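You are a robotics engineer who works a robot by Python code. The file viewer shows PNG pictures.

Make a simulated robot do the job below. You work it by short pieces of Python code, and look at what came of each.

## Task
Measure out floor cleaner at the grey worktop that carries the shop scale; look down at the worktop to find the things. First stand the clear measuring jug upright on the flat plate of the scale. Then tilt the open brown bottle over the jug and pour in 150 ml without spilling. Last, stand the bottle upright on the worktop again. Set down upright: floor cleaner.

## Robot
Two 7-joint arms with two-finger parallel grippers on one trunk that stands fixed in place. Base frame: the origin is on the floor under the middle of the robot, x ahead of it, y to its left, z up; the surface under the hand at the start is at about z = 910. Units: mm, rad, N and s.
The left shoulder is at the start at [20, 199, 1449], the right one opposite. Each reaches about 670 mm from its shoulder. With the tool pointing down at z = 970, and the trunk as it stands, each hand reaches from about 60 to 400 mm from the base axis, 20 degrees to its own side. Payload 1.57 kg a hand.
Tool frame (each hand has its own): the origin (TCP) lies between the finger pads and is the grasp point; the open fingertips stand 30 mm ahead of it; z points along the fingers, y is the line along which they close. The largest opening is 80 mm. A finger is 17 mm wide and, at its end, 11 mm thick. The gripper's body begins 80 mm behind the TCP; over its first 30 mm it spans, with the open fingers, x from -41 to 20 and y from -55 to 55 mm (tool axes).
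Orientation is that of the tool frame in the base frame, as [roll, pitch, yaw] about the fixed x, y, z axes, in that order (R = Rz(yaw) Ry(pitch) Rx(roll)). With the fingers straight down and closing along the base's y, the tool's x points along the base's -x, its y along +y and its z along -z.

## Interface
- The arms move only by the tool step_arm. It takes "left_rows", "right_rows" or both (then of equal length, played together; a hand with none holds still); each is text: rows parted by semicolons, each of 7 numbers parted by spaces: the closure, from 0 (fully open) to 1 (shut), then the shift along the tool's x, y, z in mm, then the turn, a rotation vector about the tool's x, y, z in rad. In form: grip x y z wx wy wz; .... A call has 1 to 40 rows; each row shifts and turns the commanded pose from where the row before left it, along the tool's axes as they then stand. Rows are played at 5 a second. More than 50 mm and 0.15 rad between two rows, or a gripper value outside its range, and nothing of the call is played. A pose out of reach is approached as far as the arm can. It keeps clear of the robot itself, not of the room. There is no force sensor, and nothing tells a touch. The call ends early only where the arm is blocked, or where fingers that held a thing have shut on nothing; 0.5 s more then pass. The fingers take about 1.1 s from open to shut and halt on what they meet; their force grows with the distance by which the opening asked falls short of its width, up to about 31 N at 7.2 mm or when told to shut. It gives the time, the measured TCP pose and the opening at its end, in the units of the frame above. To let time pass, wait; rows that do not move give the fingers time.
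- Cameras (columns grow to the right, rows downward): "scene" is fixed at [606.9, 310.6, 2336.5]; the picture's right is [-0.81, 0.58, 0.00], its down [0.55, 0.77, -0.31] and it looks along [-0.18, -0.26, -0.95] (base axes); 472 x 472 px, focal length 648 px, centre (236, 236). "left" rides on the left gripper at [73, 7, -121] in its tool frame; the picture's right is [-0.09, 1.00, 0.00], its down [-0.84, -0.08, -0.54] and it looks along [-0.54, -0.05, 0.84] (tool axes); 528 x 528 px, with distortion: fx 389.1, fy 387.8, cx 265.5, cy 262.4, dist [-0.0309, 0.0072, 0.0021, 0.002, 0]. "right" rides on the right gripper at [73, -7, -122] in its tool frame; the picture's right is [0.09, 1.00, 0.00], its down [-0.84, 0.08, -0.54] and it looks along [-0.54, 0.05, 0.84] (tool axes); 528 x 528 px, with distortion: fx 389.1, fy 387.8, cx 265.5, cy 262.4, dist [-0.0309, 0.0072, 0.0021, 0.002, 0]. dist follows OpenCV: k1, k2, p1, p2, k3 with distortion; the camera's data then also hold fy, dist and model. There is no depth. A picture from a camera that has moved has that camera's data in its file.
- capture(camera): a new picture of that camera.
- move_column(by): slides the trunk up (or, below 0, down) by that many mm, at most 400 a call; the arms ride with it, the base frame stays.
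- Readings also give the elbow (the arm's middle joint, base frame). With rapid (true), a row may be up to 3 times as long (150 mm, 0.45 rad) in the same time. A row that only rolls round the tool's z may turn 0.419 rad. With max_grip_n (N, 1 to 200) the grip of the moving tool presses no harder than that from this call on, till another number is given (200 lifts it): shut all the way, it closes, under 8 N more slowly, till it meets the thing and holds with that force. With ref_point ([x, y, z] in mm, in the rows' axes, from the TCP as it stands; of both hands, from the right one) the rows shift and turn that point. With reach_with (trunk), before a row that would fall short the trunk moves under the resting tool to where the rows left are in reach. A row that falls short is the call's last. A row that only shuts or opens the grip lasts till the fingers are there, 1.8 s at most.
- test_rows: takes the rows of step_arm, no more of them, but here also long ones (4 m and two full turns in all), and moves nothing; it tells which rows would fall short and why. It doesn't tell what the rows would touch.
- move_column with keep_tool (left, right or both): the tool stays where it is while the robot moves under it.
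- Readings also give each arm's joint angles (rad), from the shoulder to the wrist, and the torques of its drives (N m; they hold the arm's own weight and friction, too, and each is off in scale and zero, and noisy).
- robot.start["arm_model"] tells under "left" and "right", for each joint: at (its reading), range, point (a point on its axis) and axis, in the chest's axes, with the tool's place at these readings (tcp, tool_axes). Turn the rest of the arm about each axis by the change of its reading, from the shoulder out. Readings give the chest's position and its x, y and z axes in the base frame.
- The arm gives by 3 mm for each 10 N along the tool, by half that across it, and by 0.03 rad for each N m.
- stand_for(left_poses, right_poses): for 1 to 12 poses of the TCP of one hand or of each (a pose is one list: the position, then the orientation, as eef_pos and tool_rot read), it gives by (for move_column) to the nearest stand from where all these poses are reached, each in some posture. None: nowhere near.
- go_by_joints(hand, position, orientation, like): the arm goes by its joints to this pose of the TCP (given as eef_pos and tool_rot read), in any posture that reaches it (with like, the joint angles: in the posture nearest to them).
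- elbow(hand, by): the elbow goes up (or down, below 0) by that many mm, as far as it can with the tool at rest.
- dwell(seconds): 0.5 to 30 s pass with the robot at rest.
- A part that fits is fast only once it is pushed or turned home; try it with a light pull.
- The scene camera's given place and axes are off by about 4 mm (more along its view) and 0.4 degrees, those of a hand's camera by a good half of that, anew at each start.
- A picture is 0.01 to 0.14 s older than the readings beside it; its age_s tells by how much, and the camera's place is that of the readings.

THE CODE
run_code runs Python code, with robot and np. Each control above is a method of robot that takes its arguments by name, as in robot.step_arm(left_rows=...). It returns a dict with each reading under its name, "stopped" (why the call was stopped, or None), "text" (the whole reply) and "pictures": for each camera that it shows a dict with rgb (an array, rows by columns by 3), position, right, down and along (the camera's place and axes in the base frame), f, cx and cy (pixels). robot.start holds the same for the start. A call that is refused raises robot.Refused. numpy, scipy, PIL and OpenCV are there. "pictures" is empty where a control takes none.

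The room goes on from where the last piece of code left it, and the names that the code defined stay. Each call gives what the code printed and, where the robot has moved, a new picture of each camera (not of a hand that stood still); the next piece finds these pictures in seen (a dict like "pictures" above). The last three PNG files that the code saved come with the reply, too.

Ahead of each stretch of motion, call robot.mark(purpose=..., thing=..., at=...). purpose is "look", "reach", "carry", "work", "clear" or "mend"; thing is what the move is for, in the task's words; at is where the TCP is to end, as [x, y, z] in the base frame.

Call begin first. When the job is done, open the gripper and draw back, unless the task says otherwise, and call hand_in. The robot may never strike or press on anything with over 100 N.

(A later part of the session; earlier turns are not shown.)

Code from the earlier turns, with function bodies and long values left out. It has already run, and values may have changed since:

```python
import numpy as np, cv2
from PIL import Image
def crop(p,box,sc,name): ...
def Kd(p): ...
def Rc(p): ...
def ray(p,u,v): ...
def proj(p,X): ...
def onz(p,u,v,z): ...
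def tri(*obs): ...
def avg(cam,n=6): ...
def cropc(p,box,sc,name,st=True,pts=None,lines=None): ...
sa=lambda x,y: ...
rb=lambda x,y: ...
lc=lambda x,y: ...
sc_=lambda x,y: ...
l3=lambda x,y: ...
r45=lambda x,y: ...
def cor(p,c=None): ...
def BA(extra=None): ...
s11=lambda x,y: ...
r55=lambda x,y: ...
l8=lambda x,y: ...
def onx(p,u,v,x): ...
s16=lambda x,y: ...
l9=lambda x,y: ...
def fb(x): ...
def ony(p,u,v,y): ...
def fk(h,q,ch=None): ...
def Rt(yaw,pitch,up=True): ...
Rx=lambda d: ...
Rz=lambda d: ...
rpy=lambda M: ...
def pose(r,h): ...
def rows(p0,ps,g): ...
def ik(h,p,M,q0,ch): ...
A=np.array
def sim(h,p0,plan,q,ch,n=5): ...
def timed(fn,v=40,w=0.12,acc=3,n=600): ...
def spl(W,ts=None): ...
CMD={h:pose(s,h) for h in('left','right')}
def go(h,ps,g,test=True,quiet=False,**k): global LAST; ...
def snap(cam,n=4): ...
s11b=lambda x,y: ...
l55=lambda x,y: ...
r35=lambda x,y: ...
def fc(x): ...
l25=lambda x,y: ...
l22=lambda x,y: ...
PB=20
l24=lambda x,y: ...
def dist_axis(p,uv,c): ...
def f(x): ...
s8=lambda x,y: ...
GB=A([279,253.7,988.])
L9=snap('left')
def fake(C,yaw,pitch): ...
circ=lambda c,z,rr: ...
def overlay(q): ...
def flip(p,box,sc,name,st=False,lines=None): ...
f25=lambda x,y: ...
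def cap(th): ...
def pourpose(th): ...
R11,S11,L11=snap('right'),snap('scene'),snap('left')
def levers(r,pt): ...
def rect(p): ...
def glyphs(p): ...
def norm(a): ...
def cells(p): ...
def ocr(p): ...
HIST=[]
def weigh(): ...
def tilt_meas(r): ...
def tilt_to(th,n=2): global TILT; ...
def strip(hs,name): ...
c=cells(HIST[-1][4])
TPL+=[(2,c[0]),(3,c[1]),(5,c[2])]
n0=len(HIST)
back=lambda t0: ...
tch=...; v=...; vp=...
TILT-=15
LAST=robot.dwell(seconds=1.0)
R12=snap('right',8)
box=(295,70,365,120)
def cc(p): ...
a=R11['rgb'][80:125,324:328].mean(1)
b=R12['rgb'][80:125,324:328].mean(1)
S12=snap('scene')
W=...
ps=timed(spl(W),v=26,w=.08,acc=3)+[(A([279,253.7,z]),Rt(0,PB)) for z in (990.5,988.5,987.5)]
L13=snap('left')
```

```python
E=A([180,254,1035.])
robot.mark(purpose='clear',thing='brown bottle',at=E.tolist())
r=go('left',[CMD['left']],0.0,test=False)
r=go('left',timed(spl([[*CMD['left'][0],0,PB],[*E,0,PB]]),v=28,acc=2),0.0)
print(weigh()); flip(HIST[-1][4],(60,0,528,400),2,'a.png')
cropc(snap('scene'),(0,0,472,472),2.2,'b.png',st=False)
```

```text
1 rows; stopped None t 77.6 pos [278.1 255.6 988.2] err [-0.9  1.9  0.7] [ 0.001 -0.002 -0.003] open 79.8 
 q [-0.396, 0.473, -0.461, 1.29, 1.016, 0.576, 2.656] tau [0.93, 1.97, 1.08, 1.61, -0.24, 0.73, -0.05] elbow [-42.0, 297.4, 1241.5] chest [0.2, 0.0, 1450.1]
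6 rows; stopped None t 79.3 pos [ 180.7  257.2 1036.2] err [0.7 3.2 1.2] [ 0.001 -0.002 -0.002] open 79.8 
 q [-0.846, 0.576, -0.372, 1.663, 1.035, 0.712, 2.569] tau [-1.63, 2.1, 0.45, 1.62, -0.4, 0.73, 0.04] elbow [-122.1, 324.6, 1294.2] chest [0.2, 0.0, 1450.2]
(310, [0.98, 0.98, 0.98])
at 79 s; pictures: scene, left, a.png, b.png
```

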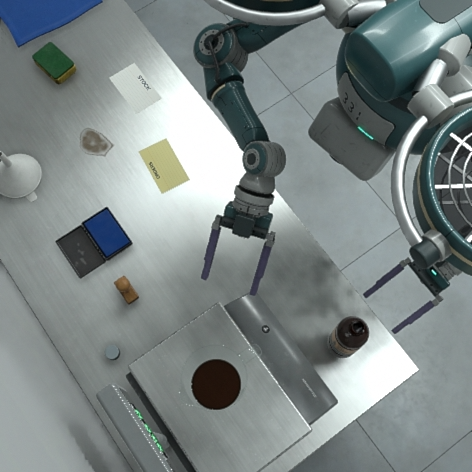

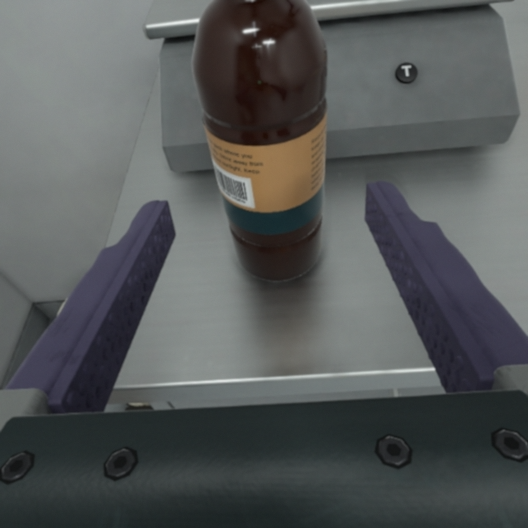

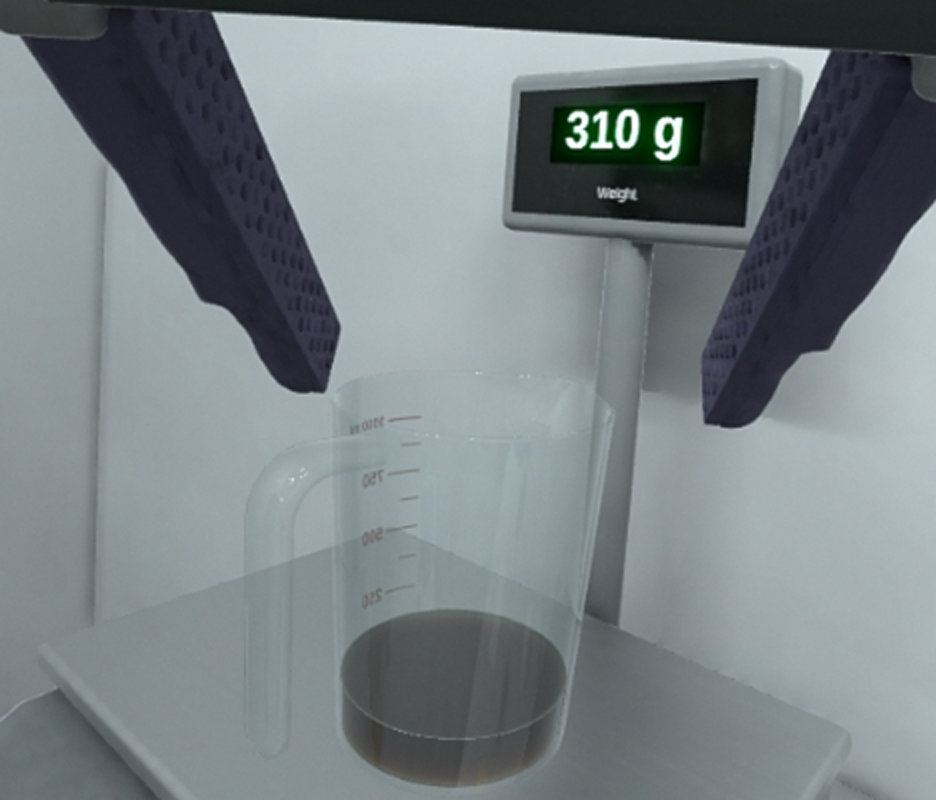

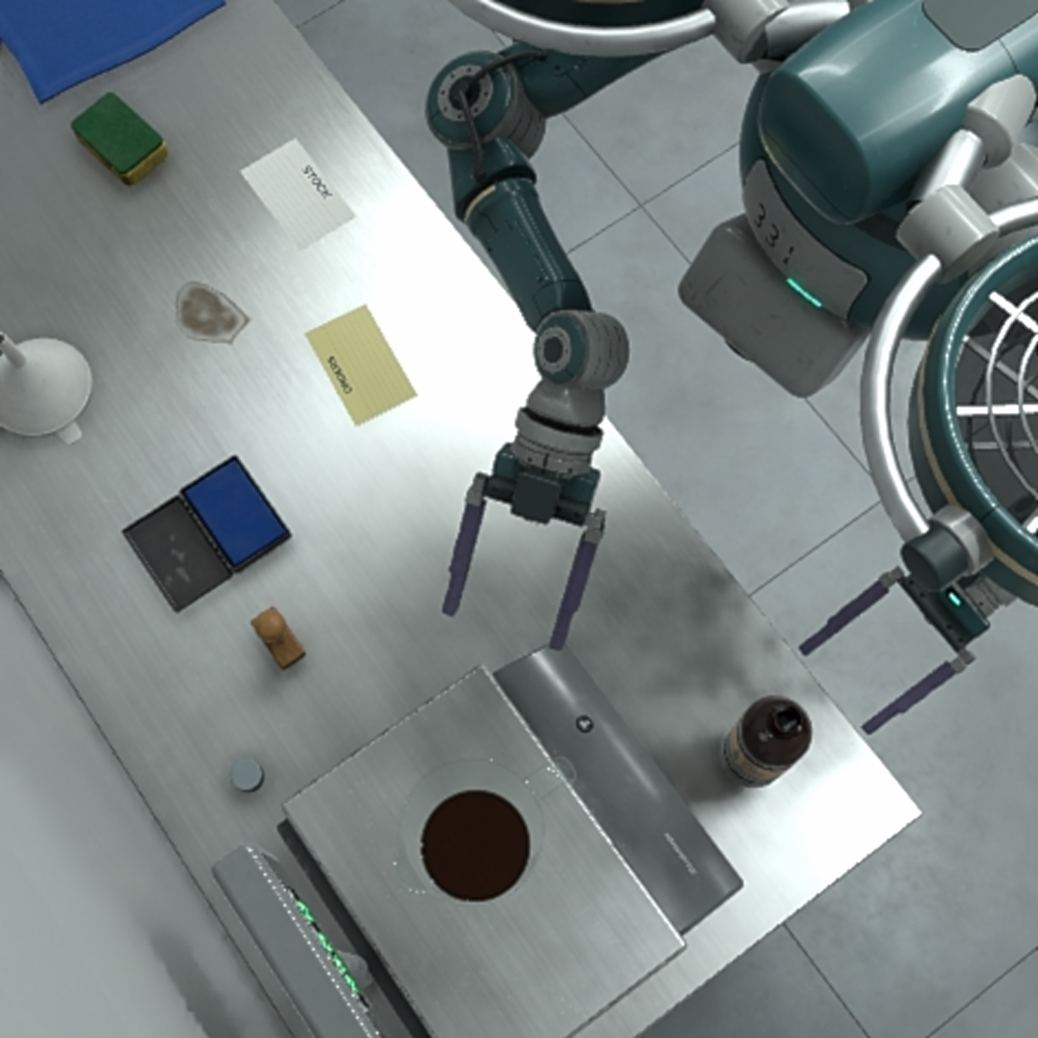

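Request:
hand_in()

```text
Handed in.
```

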